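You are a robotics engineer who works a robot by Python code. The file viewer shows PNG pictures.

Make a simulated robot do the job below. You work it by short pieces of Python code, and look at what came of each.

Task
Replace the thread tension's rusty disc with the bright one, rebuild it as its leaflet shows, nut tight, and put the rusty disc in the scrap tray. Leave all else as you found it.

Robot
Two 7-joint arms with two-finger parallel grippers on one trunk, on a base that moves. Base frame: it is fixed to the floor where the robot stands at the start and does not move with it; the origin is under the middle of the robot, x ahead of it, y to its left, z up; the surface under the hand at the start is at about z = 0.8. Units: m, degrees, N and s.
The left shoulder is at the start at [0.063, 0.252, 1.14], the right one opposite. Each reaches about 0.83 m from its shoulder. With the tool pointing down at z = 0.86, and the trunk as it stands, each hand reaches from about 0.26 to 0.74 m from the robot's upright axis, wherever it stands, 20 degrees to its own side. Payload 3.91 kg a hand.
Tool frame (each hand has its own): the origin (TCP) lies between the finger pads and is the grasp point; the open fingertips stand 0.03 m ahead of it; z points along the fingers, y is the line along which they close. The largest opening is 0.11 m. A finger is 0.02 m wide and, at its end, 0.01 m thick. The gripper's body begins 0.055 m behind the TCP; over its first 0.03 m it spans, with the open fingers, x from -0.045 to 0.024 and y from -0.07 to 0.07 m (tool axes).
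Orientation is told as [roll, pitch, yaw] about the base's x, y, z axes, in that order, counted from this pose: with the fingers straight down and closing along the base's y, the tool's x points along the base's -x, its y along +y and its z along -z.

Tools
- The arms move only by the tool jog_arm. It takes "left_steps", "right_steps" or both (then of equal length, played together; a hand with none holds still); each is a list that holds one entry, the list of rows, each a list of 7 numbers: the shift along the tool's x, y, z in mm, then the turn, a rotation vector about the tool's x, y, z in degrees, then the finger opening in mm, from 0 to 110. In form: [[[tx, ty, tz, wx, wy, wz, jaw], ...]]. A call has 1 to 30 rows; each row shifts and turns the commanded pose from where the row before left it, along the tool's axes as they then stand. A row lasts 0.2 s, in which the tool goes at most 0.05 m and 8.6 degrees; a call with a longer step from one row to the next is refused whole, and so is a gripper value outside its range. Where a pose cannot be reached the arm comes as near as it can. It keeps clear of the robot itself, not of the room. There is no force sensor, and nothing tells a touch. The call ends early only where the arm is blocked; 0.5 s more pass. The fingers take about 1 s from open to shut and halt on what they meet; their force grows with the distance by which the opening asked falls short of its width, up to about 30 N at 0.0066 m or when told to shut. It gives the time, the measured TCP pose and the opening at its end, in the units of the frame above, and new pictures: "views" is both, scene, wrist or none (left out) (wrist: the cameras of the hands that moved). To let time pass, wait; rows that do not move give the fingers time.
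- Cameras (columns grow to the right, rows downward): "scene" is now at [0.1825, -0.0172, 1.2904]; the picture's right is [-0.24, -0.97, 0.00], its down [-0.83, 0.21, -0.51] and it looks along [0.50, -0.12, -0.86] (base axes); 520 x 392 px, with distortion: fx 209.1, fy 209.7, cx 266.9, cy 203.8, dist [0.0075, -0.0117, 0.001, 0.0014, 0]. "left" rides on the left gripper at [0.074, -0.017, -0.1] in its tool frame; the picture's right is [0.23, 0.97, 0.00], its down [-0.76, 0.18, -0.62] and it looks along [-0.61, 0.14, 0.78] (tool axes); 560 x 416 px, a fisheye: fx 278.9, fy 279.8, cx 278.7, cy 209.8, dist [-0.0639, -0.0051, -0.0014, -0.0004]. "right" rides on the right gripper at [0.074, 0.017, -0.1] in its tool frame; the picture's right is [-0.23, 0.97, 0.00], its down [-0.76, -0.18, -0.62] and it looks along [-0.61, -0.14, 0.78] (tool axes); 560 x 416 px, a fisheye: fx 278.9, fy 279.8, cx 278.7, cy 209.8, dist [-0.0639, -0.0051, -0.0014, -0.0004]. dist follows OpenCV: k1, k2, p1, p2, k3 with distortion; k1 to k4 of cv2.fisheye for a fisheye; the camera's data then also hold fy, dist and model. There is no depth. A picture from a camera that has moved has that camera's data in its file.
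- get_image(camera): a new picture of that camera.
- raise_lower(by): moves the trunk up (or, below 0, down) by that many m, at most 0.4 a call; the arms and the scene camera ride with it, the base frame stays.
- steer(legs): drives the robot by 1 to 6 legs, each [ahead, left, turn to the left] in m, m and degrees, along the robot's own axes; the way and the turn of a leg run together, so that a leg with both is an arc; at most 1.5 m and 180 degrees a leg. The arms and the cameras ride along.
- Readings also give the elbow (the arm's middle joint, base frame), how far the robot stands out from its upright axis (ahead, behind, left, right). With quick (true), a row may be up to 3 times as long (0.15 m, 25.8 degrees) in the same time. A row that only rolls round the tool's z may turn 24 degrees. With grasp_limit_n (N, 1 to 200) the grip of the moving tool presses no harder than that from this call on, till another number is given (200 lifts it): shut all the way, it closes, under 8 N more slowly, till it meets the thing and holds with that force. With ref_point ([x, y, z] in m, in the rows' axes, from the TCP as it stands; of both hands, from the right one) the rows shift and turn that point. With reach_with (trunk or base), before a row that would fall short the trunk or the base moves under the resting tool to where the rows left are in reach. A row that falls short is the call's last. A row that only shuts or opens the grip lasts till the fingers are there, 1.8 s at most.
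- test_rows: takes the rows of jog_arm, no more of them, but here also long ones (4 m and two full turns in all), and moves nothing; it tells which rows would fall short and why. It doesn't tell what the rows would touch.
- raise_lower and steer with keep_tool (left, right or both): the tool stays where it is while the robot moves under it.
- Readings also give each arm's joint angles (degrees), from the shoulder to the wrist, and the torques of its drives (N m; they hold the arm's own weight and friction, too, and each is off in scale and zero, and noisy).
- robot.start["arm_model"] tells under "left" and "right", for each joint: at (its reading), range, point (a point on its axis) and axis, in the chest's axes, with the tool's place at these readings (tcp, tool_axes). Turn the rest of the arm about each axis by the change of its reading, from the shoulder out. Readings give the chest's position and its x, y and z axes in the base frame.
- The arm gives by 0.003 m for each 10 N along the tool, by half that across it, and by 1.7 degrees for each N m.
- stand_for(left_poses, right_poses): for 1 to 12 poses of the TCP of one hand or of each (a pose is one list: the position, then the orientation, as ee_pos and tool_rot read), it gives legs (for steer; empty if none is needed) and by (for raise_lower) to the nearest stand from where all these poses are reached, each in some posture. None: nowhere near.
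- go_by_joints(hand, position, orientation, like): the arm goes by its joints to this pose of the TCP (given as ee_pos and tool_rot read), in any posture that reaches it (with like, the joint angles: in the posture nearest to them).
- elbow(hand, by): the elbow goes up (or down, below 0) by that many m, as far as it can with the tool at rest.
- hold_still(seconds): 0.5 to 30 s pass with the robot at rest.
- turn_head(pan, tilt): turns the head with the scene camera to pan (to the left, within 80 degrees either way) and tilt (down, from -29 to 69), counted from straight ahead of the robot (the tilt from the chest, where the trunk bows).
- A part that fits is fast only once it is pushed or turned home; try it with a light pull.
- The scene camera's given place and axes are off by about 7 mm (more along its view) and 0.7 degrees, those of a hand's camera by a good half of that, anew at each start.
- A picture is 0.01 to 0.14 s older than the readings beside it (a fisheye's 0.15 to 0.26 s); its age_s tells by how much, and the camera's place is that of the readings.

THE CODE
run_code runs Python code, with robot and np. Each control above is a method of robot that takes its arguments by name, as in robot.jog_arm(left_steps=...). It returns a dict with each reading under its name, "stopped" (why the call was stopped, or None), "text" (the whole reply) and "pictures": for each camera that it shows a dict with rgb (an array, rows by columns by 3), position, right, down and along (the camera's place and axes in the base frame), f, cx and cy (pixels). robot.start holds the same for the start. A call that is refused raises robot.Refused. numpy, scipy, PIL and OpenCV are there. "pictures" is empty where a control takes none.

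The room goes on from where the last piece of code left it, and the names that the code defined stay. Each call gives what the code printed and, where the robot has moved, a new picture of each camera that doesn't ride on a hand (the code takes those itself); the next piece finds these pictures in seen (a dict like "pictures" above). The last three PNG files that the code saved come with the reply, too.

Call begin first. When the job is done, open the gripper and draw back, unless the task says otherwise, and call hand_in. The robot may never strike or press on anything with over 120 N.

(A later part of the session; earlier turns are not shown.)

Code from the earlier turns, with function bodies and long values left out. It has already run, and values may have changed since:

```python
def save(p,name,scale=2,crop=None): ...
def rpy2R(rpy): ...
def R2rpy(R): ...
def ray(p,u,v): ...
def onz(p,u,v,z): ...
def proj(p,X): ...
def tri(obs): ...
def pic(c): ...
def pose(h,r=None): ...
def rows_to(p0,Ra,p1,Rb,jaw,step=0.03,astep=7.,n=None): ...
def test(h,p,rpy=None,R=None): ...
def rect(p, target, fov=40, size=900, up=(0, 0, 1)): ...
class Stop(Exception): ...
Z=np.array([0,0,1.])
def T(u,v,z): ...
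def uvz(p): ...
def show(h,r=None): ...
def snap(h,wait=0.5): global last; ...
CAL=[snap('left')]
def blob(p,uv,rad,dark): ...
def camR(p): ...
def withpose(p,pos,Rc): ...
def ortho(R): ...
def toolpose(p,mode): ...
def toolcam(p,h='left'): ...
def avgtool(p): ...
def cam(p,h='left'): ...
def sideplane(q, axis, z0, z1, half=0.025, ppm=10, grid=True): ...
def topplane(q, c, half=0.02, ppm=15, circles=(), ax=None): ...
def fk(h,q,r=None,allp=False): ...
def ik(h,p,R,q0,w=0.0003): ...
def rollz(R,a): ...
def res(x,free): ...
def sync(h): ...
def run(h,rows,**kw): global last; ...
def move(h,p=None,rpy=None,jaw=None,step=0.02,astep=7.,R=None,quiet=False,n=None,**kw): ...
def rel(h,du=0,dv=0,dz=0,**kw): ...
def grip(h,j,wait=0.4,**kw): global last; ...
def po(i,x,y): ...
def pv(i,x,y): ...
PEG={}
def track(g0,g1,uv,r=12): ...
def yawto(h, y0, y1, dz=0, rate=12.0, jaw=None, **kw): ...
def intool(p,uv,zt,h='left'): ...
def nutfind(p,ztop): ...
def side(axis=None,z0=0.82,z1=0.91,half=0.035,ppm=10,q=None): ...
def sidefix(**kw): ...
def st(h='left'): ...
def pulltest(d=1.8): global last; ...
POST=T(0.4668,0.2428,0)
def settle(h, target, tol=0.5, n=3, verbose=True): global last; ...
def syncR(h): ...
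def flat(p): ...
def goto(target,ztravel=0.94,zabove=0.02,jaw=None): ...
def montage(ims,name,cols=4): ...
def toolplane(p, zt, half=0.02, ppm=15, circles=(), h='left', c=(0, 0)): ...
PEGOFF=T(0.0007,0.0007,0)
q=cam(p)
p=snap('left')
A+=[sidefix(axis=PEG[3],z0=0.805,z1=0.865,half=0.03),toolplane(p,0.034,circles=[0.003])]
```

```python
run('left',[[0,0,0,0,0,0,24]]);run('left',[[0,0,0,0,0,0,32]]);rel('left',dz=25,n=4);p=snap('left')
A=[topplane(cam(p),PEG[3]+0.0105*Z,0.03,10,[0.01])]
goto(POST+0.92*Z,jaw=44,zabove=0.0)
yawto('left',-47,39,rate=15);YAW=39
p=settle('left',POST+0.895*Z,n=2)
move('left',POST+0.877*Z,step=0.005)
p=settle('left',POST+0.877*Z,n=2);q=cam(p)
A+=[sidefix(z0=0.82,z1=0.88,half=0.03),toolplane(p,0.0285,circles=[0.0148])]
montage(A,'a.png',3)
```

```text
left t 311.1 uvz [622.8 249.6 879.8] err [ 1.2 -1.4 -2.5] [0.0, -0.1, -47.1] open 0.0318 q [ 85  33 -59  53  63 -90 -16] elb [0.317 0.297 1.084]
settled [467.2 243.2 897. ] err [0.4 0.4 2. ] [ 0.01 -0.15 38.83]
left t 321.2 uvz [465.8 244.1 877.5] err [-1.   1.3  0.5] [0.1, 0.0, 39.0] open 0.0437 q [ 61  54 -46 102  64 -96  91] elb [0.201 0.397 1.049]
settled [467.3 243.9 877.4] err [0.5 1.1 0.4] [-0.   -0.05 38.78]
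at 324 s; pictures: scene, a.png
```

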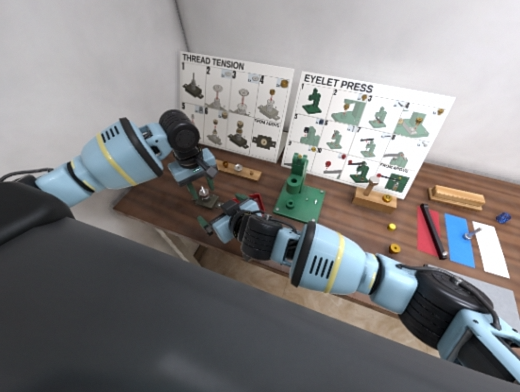

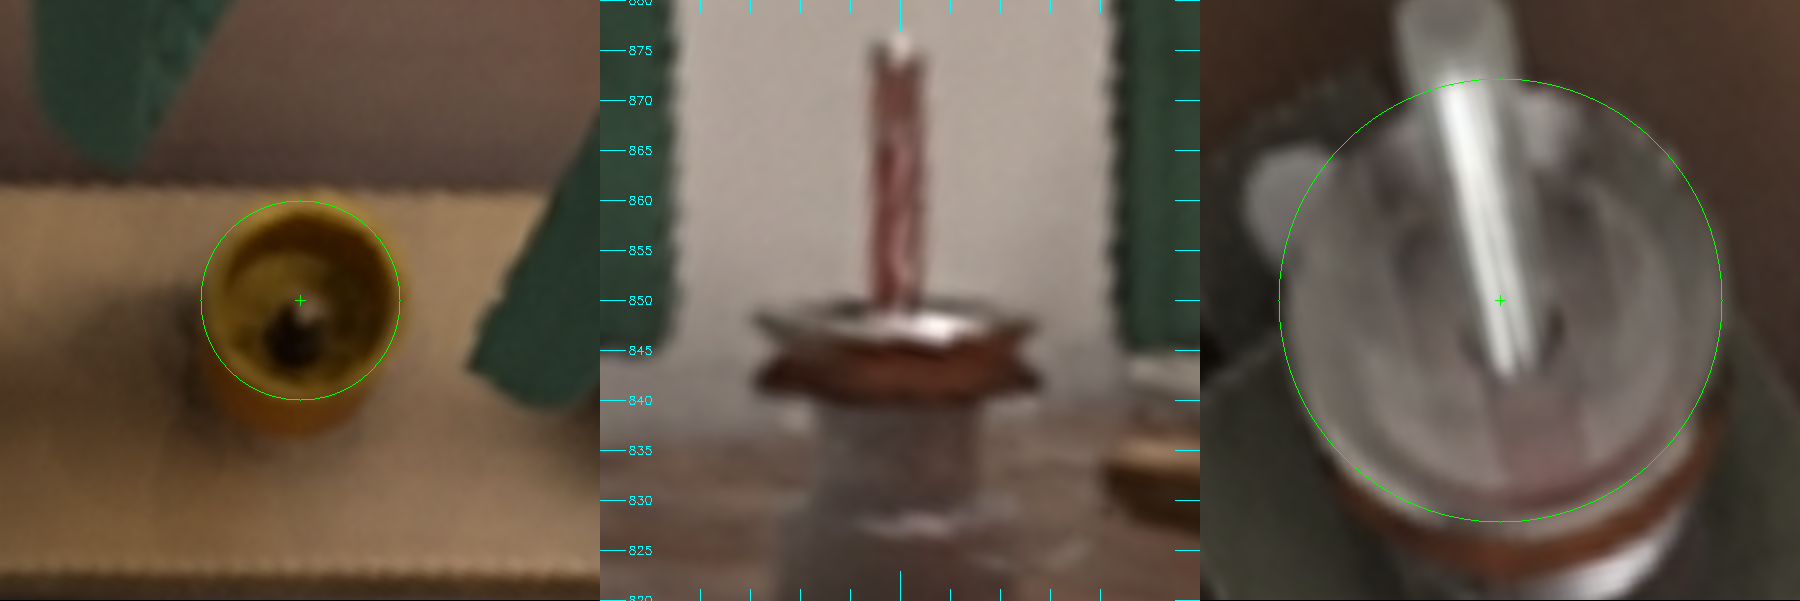

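```python
grip('left',34,wait=0)
A=[sidefix(z0=0.82,z1=0.88,half=0.03)]
grip('left',0,grasp_limit_n=7,wait=1.0)
p=snap('left');q=cam(p);ZUP_POST=q['tp'][2];print(uvz(q['tp'])*1000)
A+=[sidefix(z0=0.82,z1=0.88,half=0.03)]
rel('left',dz=6,n=6);p=snap('left');q=cam(p)
A+=[sidefix(z0=0.82,z1=0.88,half=0.03),toolplane(p,0.0285,circles=[0.0148])]
montage(A,'a.png',2)
```

```text
left opening 0.0349 uvz [467.5 243.6 877.1] tq [16.03, 7.31, 8.22, 3.71, -0.1, 0.27, 0.08]
left opening 0.0285 uvz [467.5 243.6 877. ] tq [16.15, 7.42, 8.38, 3.7, -0.1, 0.2, 0.04]
[467.2570737  243.94986745 877.41638779]
left t 328.3 uvz [466.1 245.3 883.4] err [-0.7  2.5  0.4] [0.0, 0.0, 38.7] open 0.0285 q [ 62  55 -46 102  65 -96  91] elb [0.2   0.4   1.053]
at 329 s; pictures: scene, a.png
```

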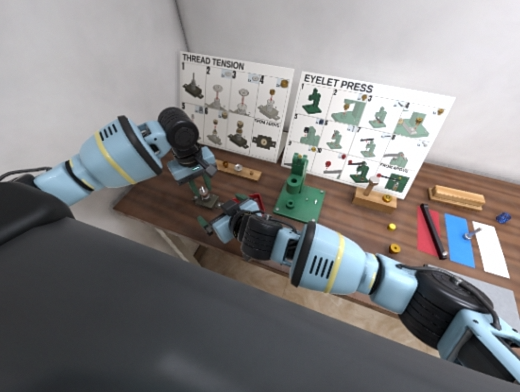

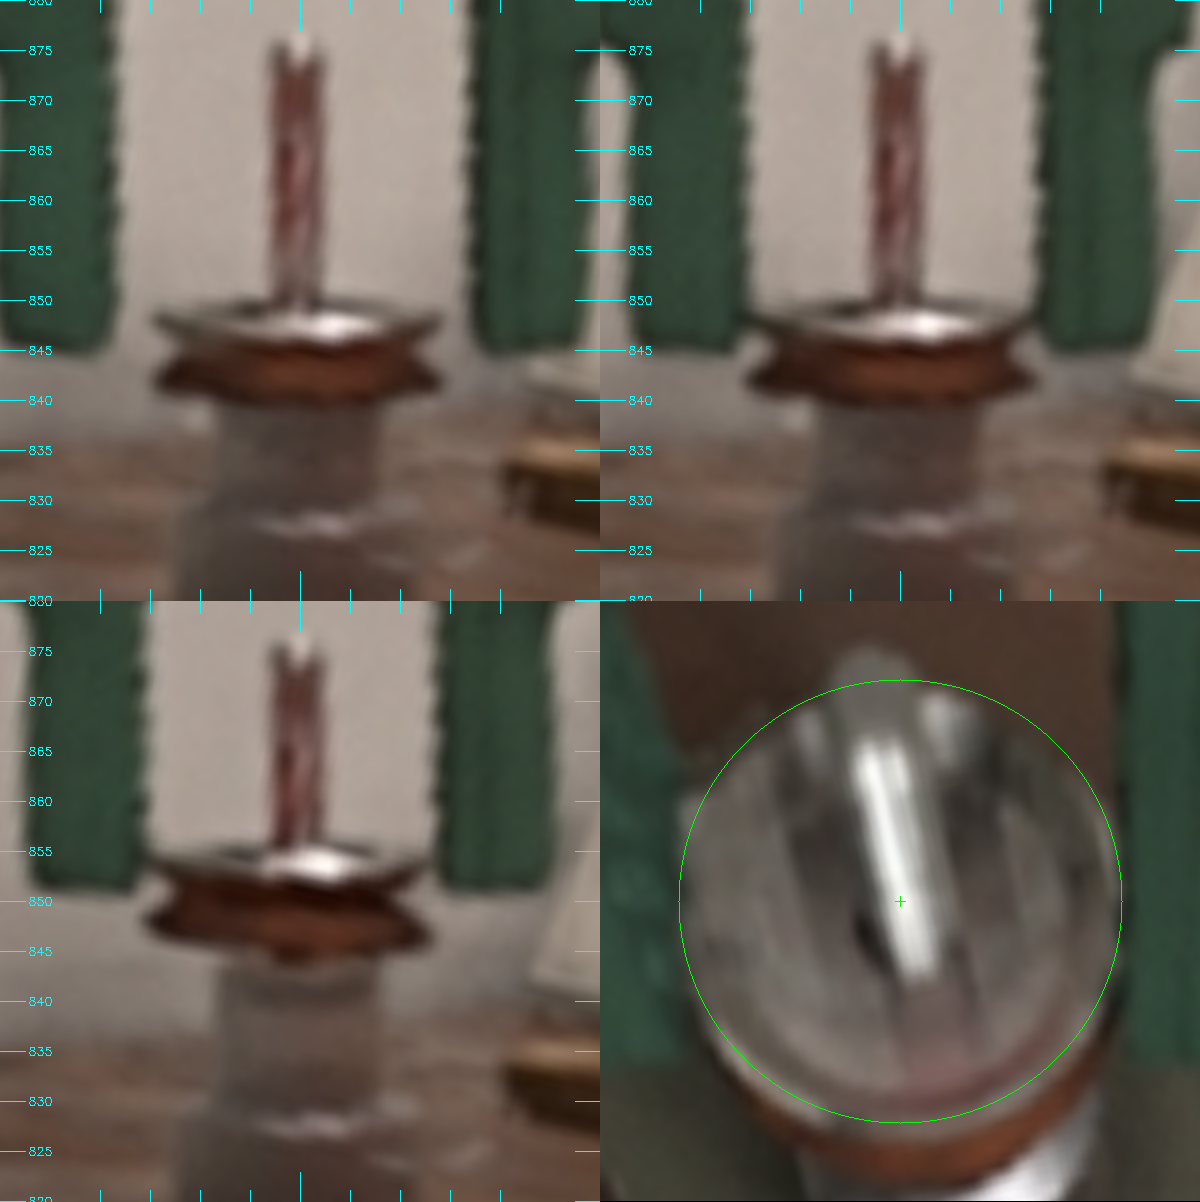

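```python
rel('left',0.3,-0.8,dz=-5.5,n=6);last=robot.hold_still(seconds=0.5)
grip('left',34)
A=[sidefix(z0=0.82,z1=0.88,half=0.03)]
p=settle('left',POST+0.8787*Z,n=2,tol=0.4)
A+=[sidefix(z0=0.82,z1=0.88,half=0.03),toolplane(p,0.030,circles=[0.0148])]
montage(A,'a.png',3)
```

```text
left t 330.3 uvz [466.7 243.5 877.5] err [-0.4  1.5 -0. ] [0.0, -0.1, 38.9] open 0.0285 q [ 61  54 -46 102  64 -96  91] elb [0.196 0.398 1.051]
left opening 0.0334 uvz [466.7 243.4 877.5] tq [16.08, 7.31, 8.18, 3.74, -0.11, 0.27, 0.04]
settled [466.9 242.9 878. ] err [ 0.1  0.1 -0.7] [-0.05 -0.11 38.76]
at 334 s; pictures: scene, a.png
```

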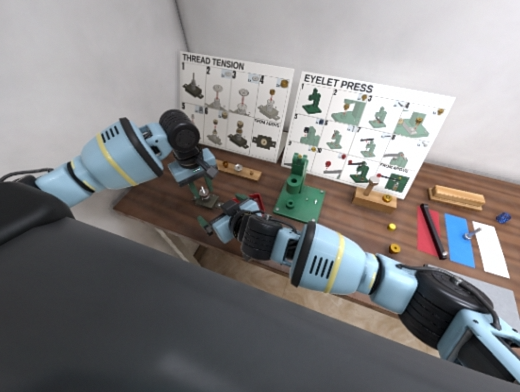

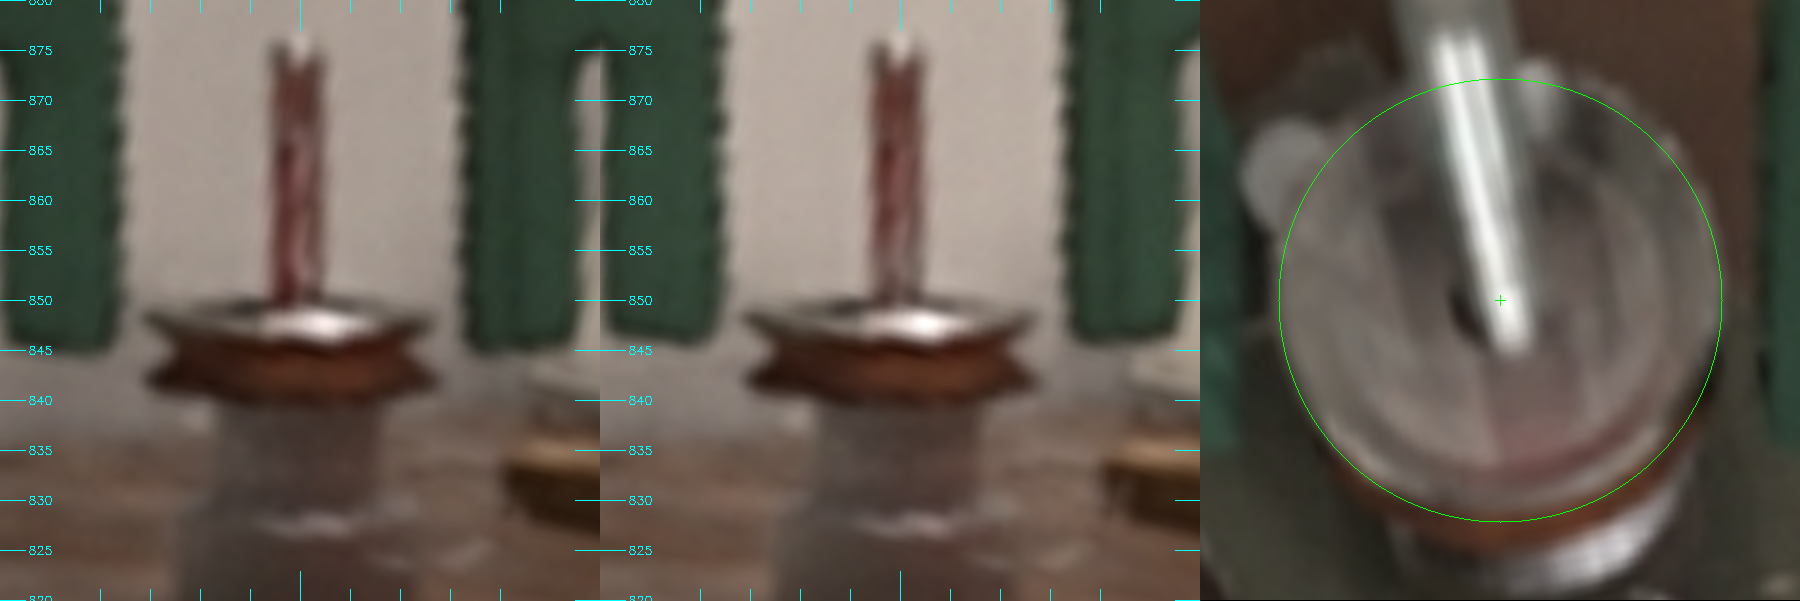

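```python
grip('left',0,grasp_limit_n=7,wait=1.0)
p=snap('left');q=cam(p);ZUP_POST=q['tp'][2];print(uvz(q['tp'])*1000)
A=[sidefix(z0=0.82,z1=0.88,half=0.03)]
rel('left',dz=4,n=4);p=snap('left');q=cam(p)
A+=[sidefix(z0=0.82,z1=0.88,half=0.03),toolplane(p,0.030,circles=[0.0148])]
montage(A,'a.png',3)
```

```text
left opening 0.0284 uvz [467.2 242.9 877.9] tq [16.07, 7.28, 8.5, 3.66, -0.07, 0.22, 0.05]
[466.86131084 243.03833761 877.96572933]
left t 337.9 uvz [467.  243.5 882.3] err [ 0.2  0.7 -0.4] [-0.1, -0.1, 38.7] open 0.0284 q [ 62  54 -46 102  65 -96  91] elb [0.2  0.4  1.05]
at 338 s; pictures: scene, a.png
```

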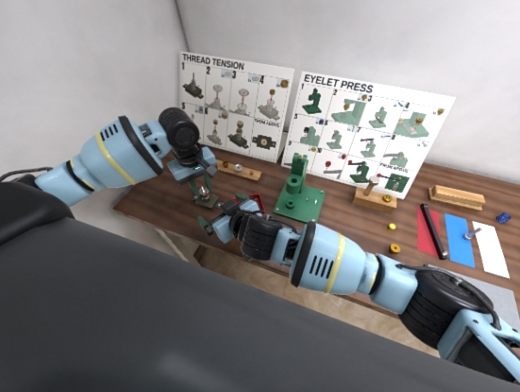

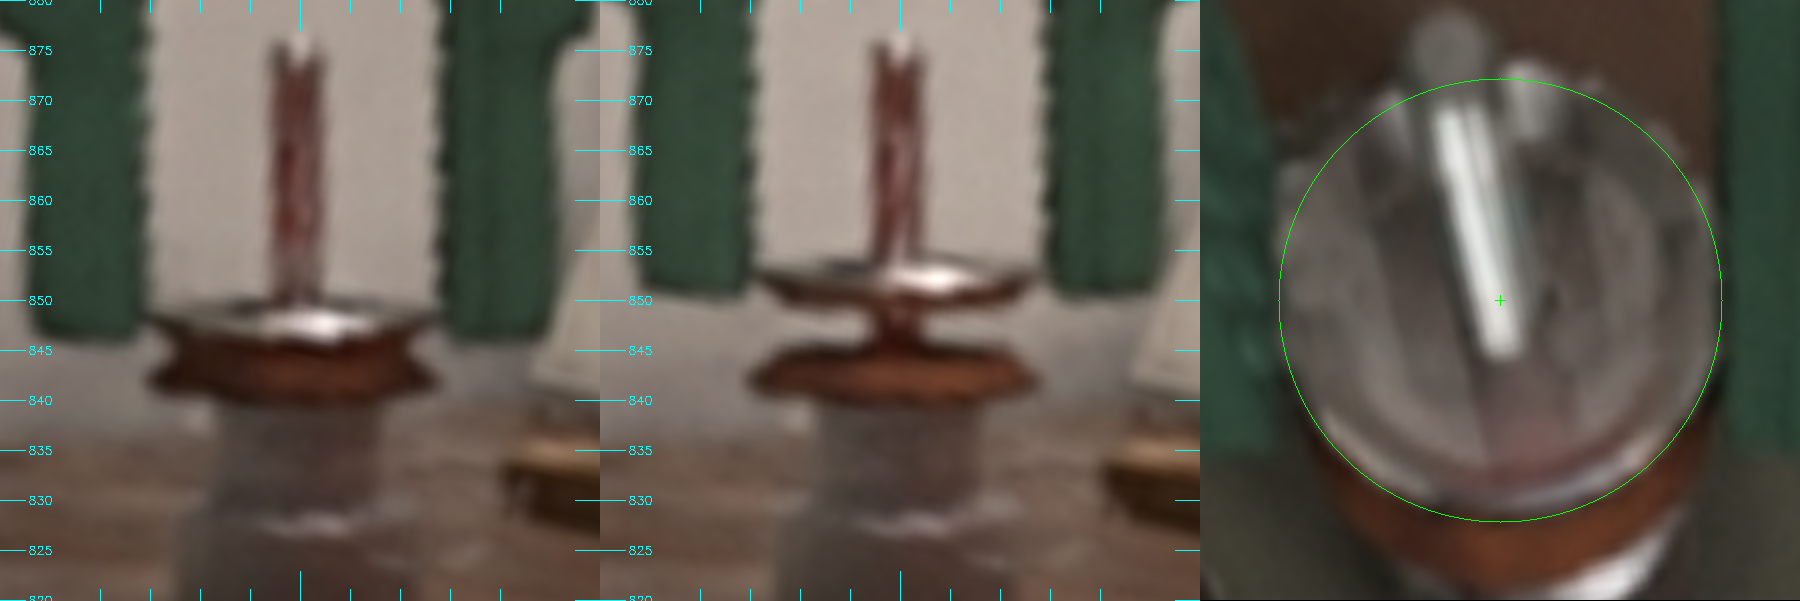

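```python
A=[]
for d in (10,10,14):
    rel('left',dz=d,n=6);p=snap('left');A.append(sidefix(z0=0.835,z1=0.895,half=0.03))
A.append(toolplane(p,0.030,circles=[0.0148]));A.append(toolplane(p,0.032,circles=[0.003]))
montage(A,'a.png',3)
```

```text
left t 339.9 uvz [467.5 243.1 892.7] err [0.7 0.3 0. ] [0.0, -0.1, 38.9] open 0.0284 q [ 63  55 -47 103  66 -97  92] elb [0.202 0.401 1.059]
left t 341.9 uvz [467.4 241.9 903.2] err [ 0.6 -0.9  0.5] [0.0, -0.2, 38.9] open 0.0284 q [ 64  55 -47 103  67 -98  92] elb [0.203 0.401 1.062]
left t 343.9 uvz [469.5 242.1 915.5] err [ 2.7 -0.7 -1.2] [0.0, 0.0, 38.8] open 0.0284 q [  65   56  -46  104   68 -100   92] elb [0.208 0.401 1.066]
at 344 s; pictures: scene, a.png
```

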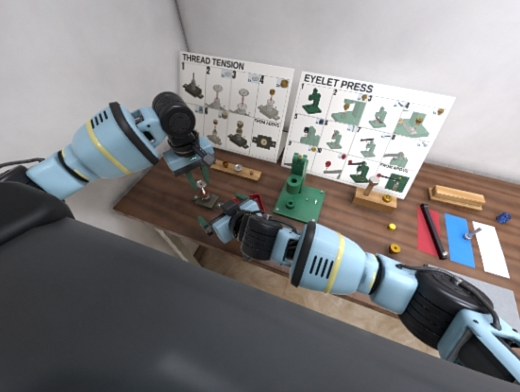

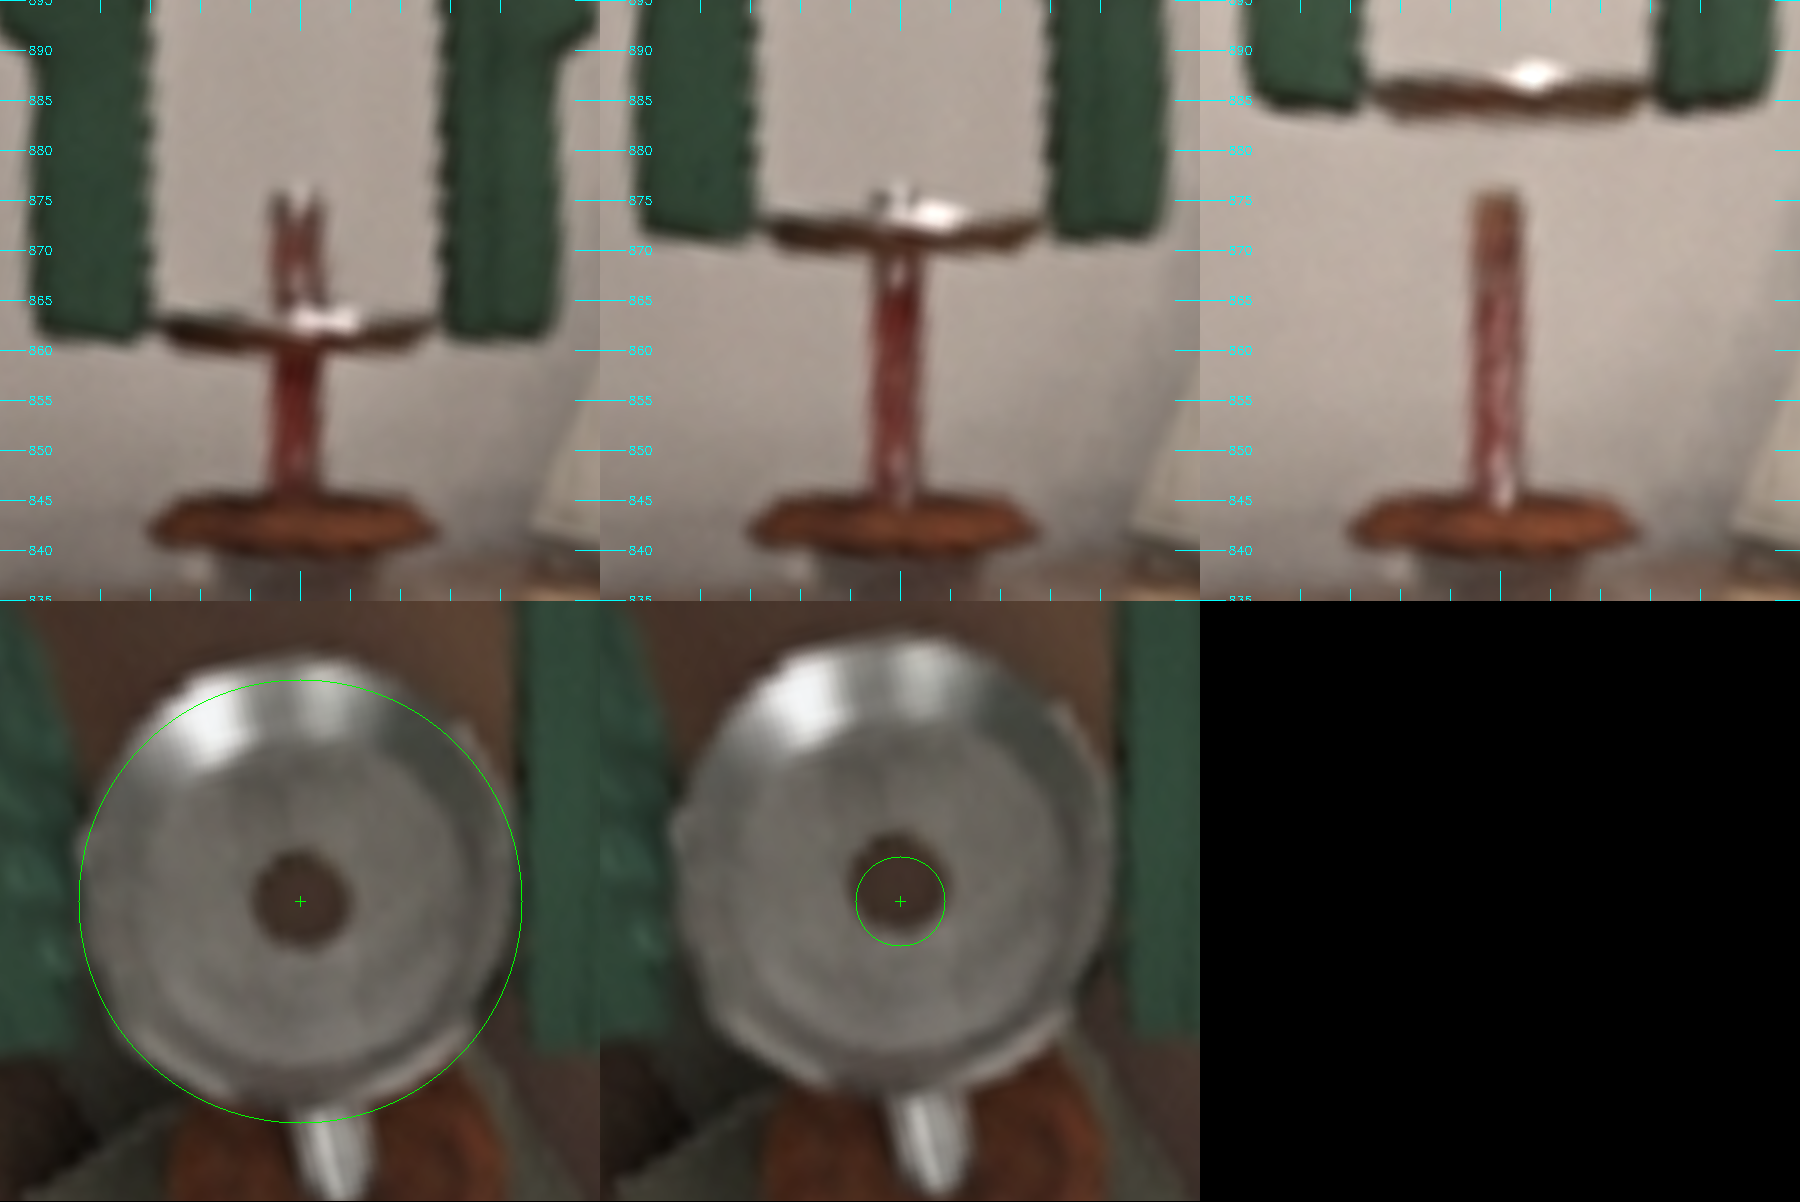

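```python
rel('left',dz=15,quiet=True)
yawto('left',YAW,-47,rate=10);YAW=-47
goto(flat(PEG[1])+PEGOFF+0.885*Z,zabove=0.0,ztravel=0.93)
p=settle('left',flat(PEG[1])+PEGOFF+0.885*Z,n=2);q=cam(p)
A=[sidefix(axis=PEG[1],z0=0.805,z1=0.865,half=0.03),topplane(q,PEG[1],0.03,10,[0.00625]),toolplane(p,0.0305,circles=[0.0033])]
montage(A,'a.png',3)
```

```text
settled [621.3 152.5 886.4] err [0.4 0.3 1.4] [  0.04  -0.23 -46.98]
at 353 s; pictures: scene, a.png
```

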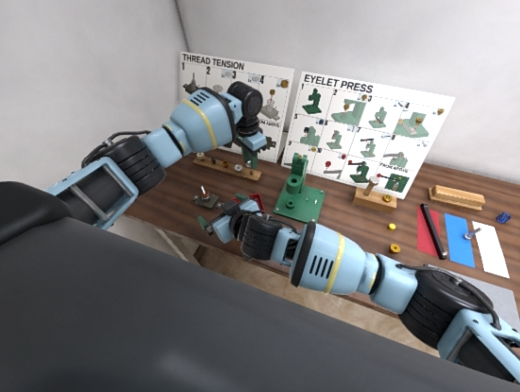

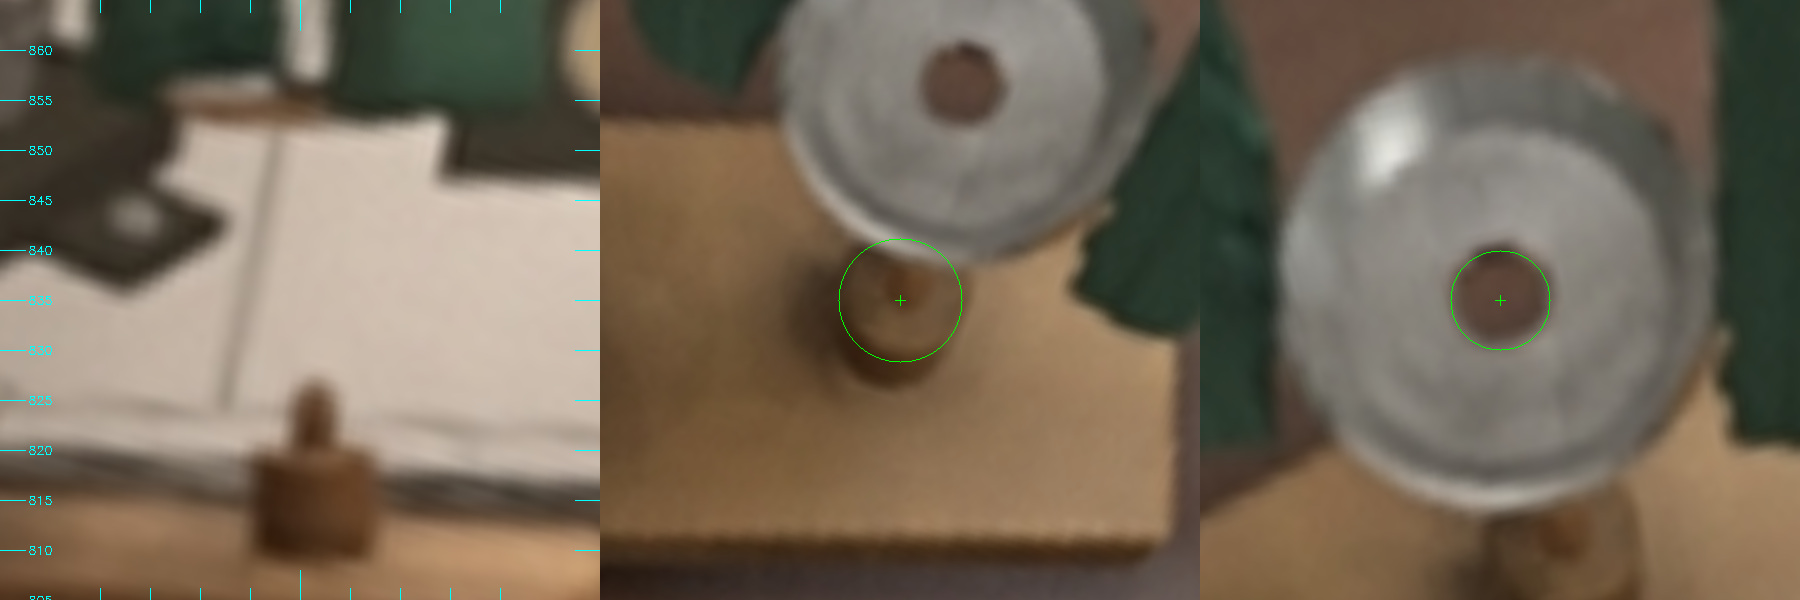

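```python
rel('left',0,-1.2,-23,n=6);p=snap('left')
A=[sidefix(axis=PEG[1],z0=0.805,z1=0.865,half=0.03),toolplane(p,0.0305,circles=[0.0033])]
rel('left',0,0,-9.7,n=6);p=snap('left');ZUP_PEG=cam(p)['tp'][2]
A+=[sidefix(axis=PEG[1],z0=0.805,z1=0.865,half=0.03),toolplane(p,0.0305,circles=[0.0033])]
montage(A,'a.png',2)
```

```text
left t 354.2 uvz [620.3 151.1 863.8] err [-0.6  0.1  1.8] [0.0, -0.2, -47.0] open 0.0283 q [ 83  25 -61  57  61 -90  -5] elb [0.332 0.259 1.067]
left t 356.1 uvz [621.4 150.7 853.2] err [ 0.5 -0.3  0.9] [-0.1, -0.2, -47.2] open 0.0283 q [ 82  25 -61  56  60 -89  -6] elb [0.329 0.26  1.066]
at 357 s; pictures: scene, a.png
```

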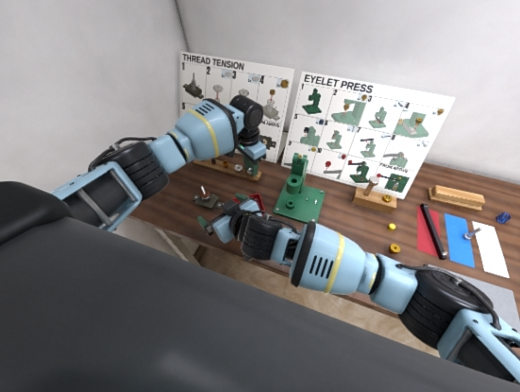

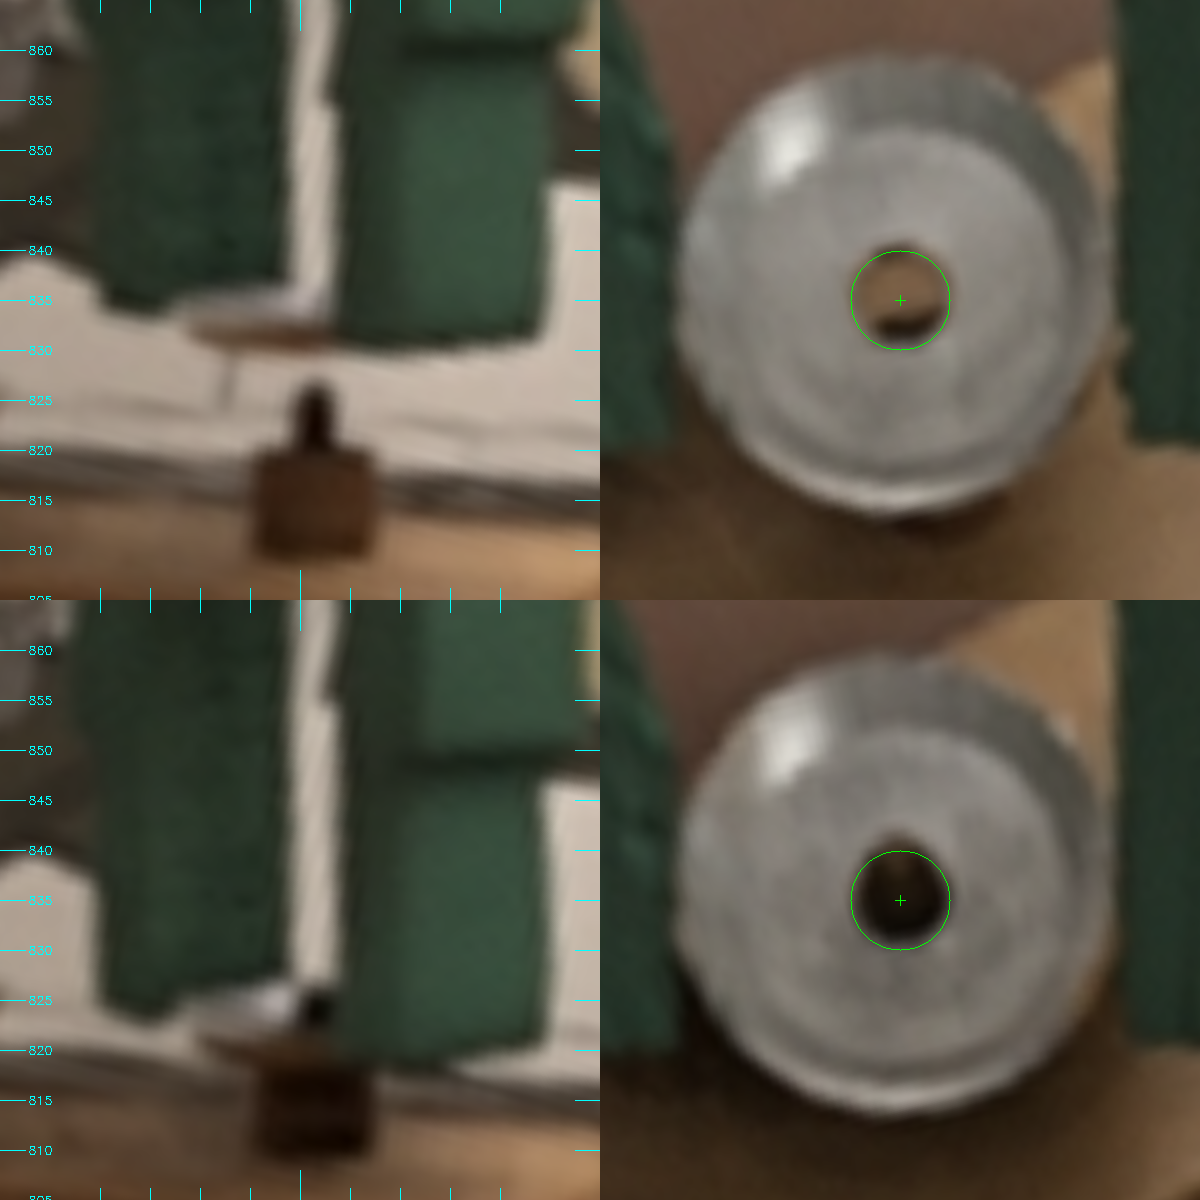

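```python
run('left',[[0,0,0,0,0,0,33]]);run('left',[[0,0,0,0,0,0,38]]);rel('left',dz=25,n=4);p=snap('left')
A=[topplane(cam(p),PEG[1]+0.003*Z,0.03,10,[0.0148])]
goto(POST+0.89*Z,jaw=42,zabove=0.0,ztravel=0.93)
p=settle('left',POST+0.89*Z,n=2)
move('left',POST+0.871*Z,step=0.005)
p=settle('left',POST+0.871*Z,n=2);q=cam(p)
A+=[sidefix(z0=0.82,z1=0.88,half=0.03),toolplane(p,0.028,circles=[0.0148])]
montage(A,'a.png',3)
tr=[onz(cam(CAL[0]),*uv,0.825) for uv in [(162,40),(89,97),(125,153),(199,106)]];print([(uvz(x)*1000).round() for x in tr])
```

```text
left t 359.2 uvz [618.6 151.3 878.6] err [-2.3  0.3  1.3] [0.0, -0.3, -47.2] open 0.0384 q [ 84  26 -60  59  61 -92  -4] elb [0.331 0.262 1.072]
settled [468.  242.6 890.3] err [ 1.2 -0.2  0.3] [  0.02  -0.19 -47.14]
left t 367.8 uvz [465.7 242.3 872. ] err [-1.1 -0.5  1. ] [0.0, -0.3, -47.2] open 0.0422 q [ 65  56 -54 101  67 -91   7] elb [0.204 0.404 1.065]
settled [466.8 243.1 870.7] err [ 0.   0.3 -0.3] [  0.06  -0.21 -47.03]
[array([416., 128., 825.]), array([475.,  47., 825.]), array([536.,  94., 825.]), array([475., 172., 825.])]
at 370 s; pictures: scene, a.png
```

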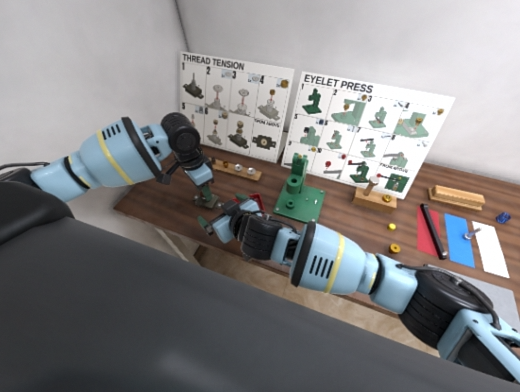

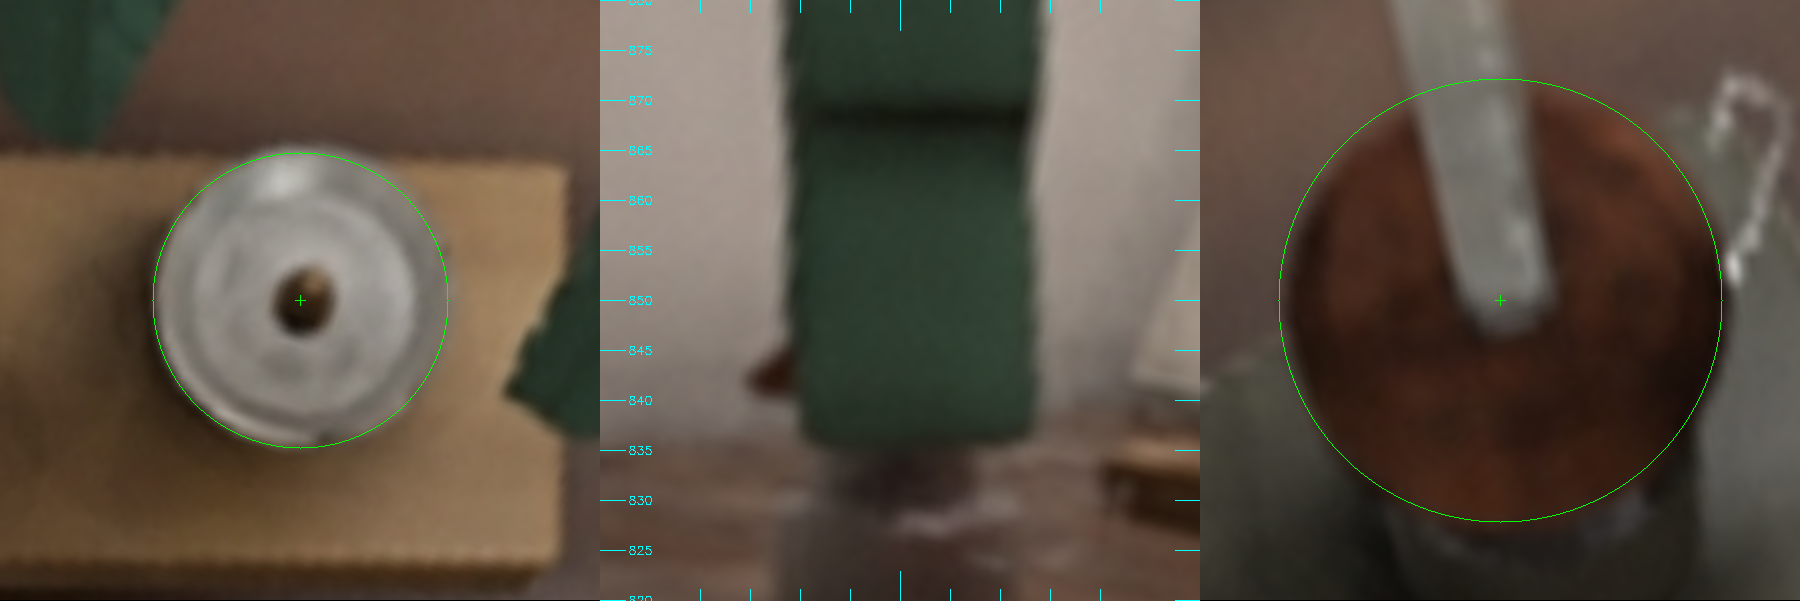

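```python
rel('left',0.2,-0.4,0,quiet=True)
grip('left',34,wait=0)
grip('left',0,grasp_limit_n=7,wait=1.0)
p=snap('left');ZLO_POST=cam(p)['tp'][2];print(uvz(cam(p)['tp'])*1000)
A=[toolplane(p,0.028,circles=[0.0148])]
for d in (12,12,20):
    rel('left',dz=d,n=6);p=snap('left');A.append(sidefix(z0=0.835,z1=0.895,half=0.03))
A.append(toolplane(p,0.028,circles=[0.0148]))
montage(A,'a.png',3)
```

```text
left opening 0.0363 uvz [467.1 241.8 871.3] tq [16.01, 7.0, 8.48, 3.1, -0.12, 0.21, 0.02]
left opening 0.0288 uvz [467.1 241.8 871.4] tq [16.19, 6.58, 8.4, 3.16, -0.12, 0.22, 0.04]
[467.57209616 241.98534034 871.5300693 ]
left t 375.8 uvz [467.7 244.2 884.2] err [0.7 1.8 1.2] [0.0, -0.3, -47.1] open 0.0288 q [ 66  57 -53 102  68 -93   7] elb [0.2   0.406 1.072]
left t 377.9 uvz [467.5 243.2 897. ] err [0.5 0.8 2. ] [0.2, -0.1, -47.0] open 0.0288 q [ 68  58 -54 103  69 -94   8] elb [0.206 0.409 1.074]
left t 379.8 uvz [468.3 243.7 916. ] err [1.3 1.3 1. ] [0.2, -0.2, -47.0] open 0.0288 q [ 70  58 -53 104  71 -96   8] elb [0.205 0.409 1.083]
at 380 s; pictures: scene, a.png
```

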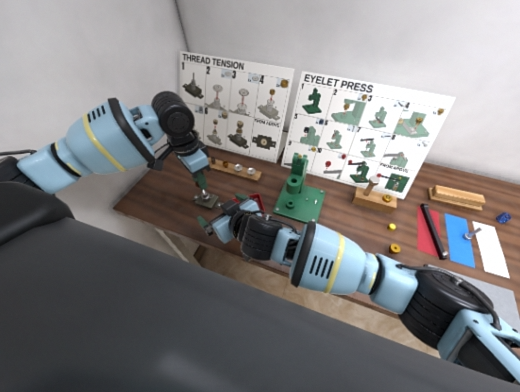

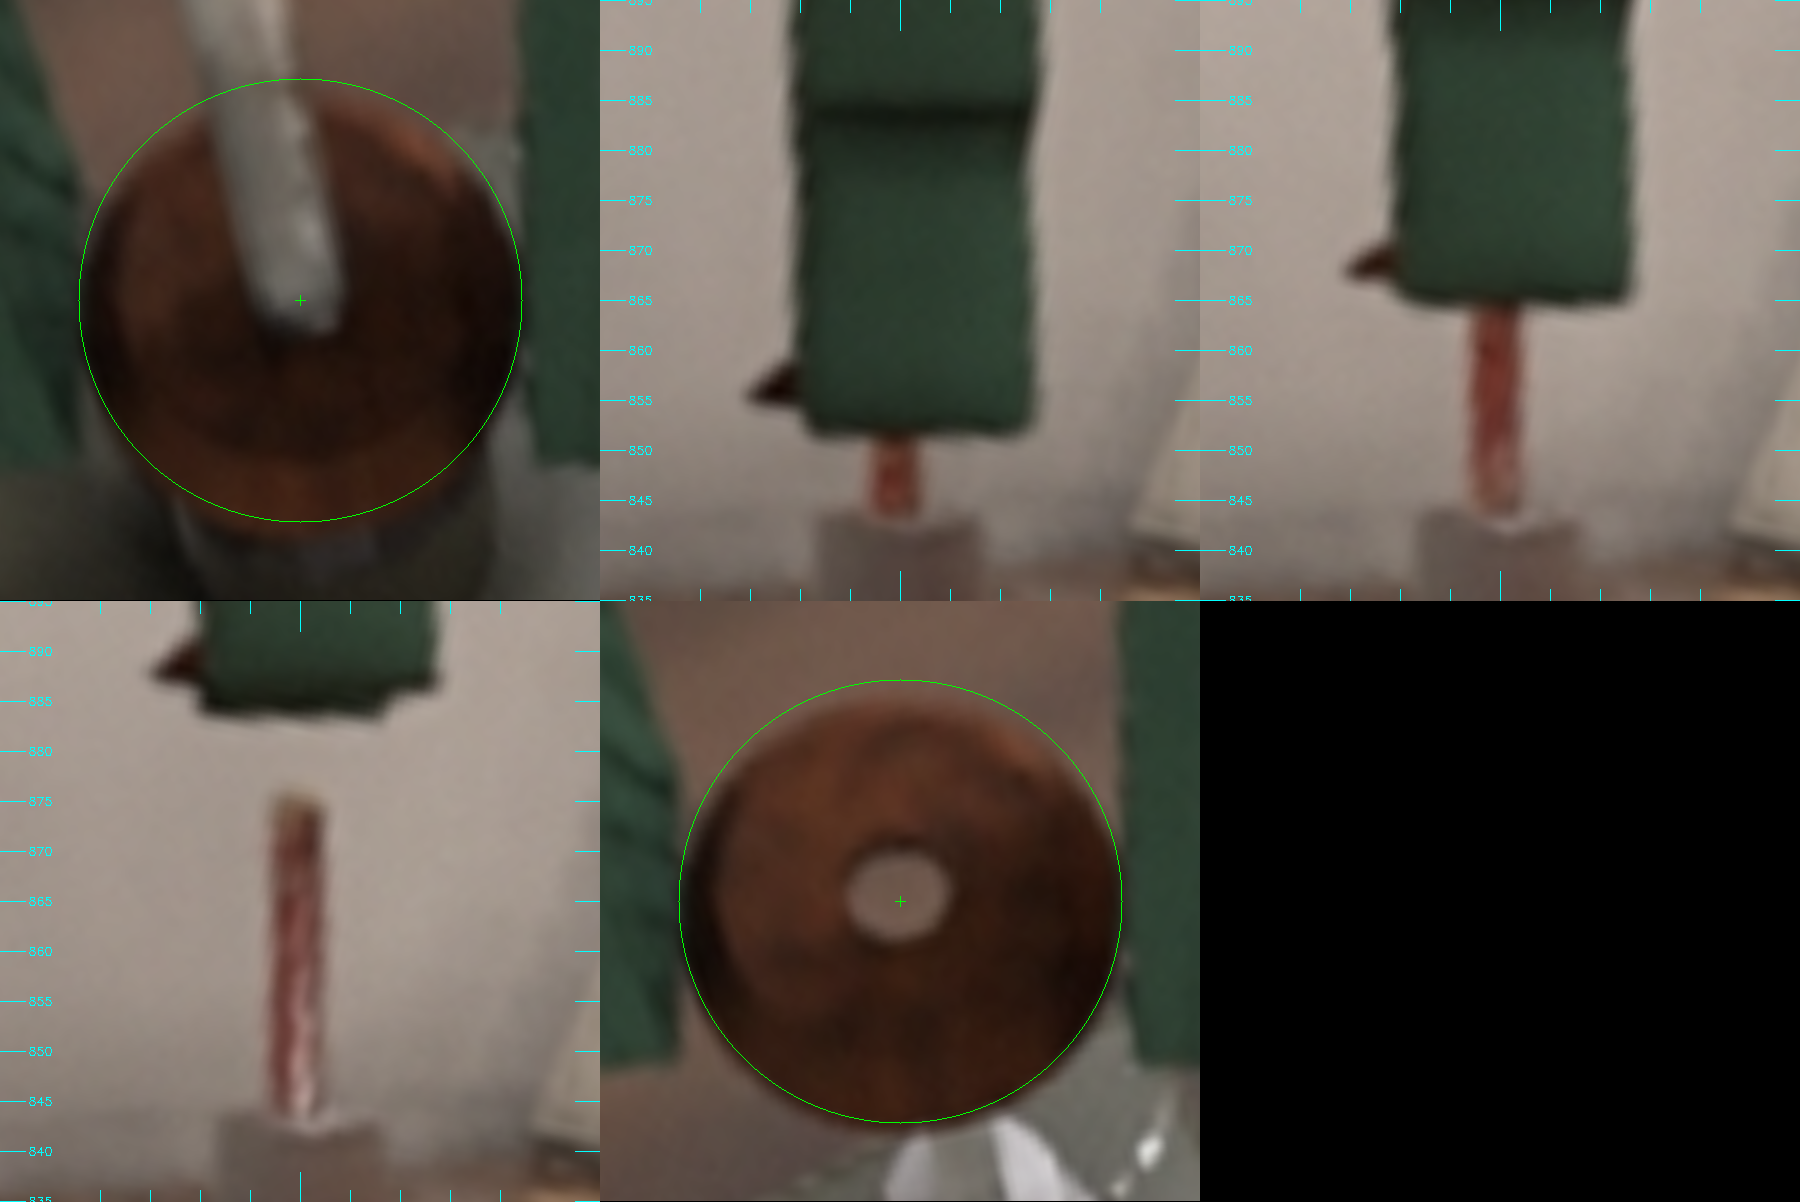

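```python
PARK=T(0.535,0.33,0)
goto(PARK+0.86*Z,zabove=0.0,ztravel=0.93)
p=settle('left',PARK+0.845*Z,n=2)
A=[sidefix(axis=PARK,z0=0.785,z1=0.845,half=0.03),topplane(cam(p),PARK+0.80*Z,0.05,6)]
save(pic('right'),'right.png',2)
montage(A,'a.png',3)
```

```text
settled [535.1 329.5 844. ] err [ 0.1 -0.5 -1. ] [  0.11  -0.22 -46.96]
at 387 s; pictures: scene, right.png, a.png
```

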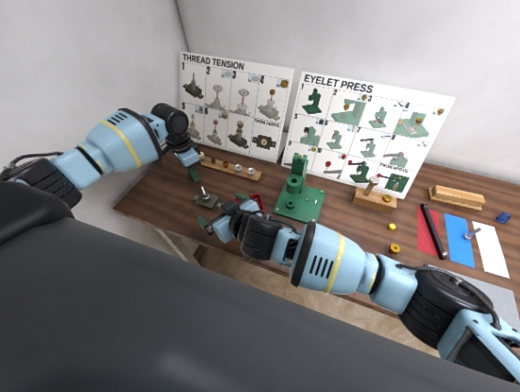

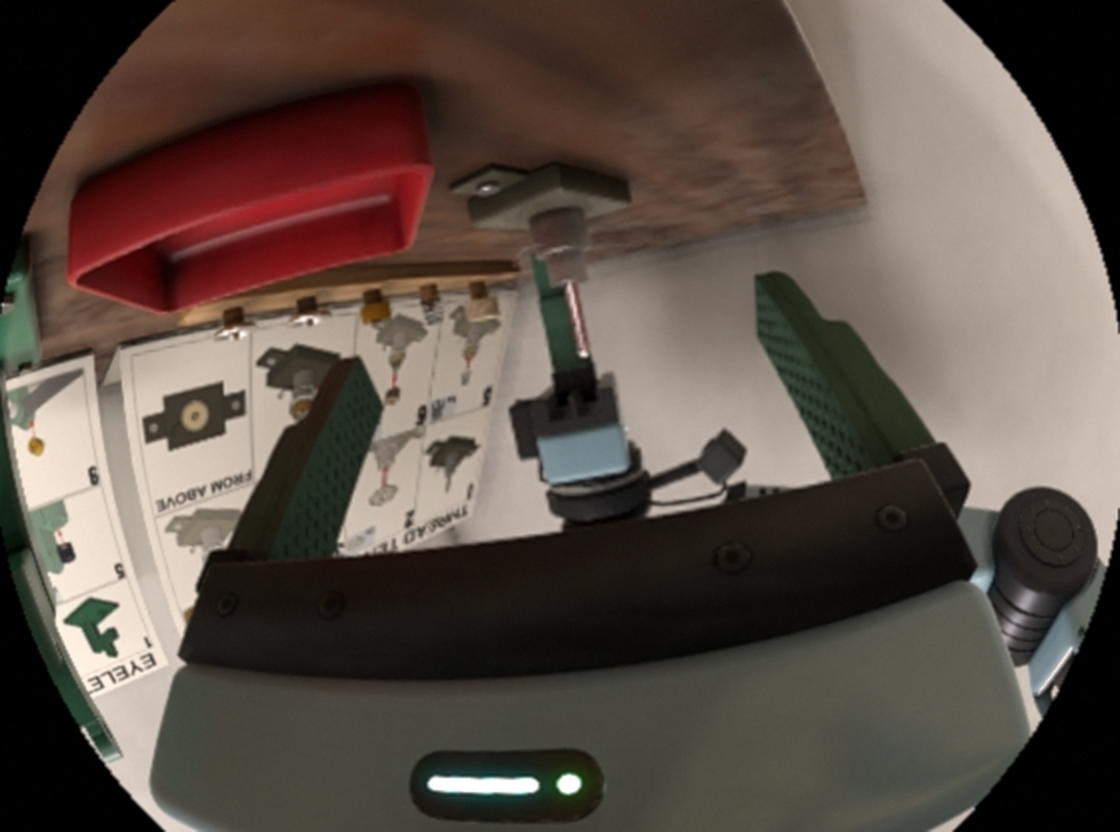

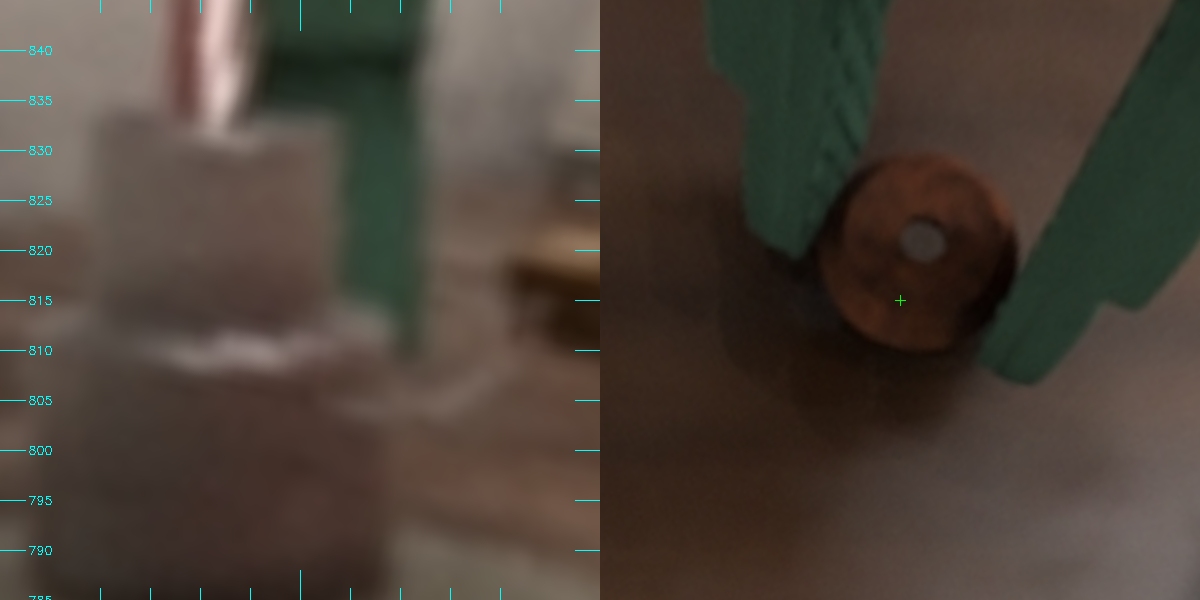

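```python
A=[]
for d in (-9,-2,-1.5):
    rel('left',dz=d,n=3);p=snap('left');st();A.append(toolplane(p,0.030,half=0.03,ppm=10))
montage(A,'a.png',3)
```

```text
left t 387.6 uvz [535.2 332.6 836.4] err [0.2 2.6 0.4] [0.1, -0.2, -46.9] open 0.0288 q [ 70  51 -55  72  67 -85 -15] elb [0.231 0.385 1.065]
t 388.1 uvz [535.3 332.5 836.2] err [0.3 2.5 0.2] [0.1, -0.2, -46.9] cmdyaw -47.0 open 0.0288 j7 -15.4 tq [18.69, 7.27, 7.88, 3.38, -0.09, 0.22, 0.03]
left t 389.0 uvz [535.  332.7 834.4] err [0.  2.7 0.4] [0.1, -0.2, -46.9] open 0.0288 q [ 70  51 -55  72  67 -85 -16] elb [0.228 0.385 1.063]
t 389.5 uvz [534.9 332.7 834.3] err [-0.1  2.7  0.3] [0.1, -0.2, -46.9] cmdyaw -47.0 open 0.0288 j7 -15.6 tq [18.37, 7.7, 7.82, 3.23, -0.12, 0.27, 0.04]
left t 390.3 uvz [536.3 331.4 831.2] err [ 1.3  1.4 -1.3] [0.1, -0.2, -46.9] open 0.0288 q [ 70  51 -55  72  67 -84 -15] elb [0.233 0.383 1.059]
t 390.8 uvz [536.3 331.4 831.2] err [ 1.3  1.4 -1.3] [0.1, -0.2, -46.9] cmdyaw -47.0 open 0.0288 j7 -15.4 tq [18.84, 7.02, 8.02, 3.02, -0.08, 0.22, 0.02]
at 391 s; pictures: scene, a.png
```

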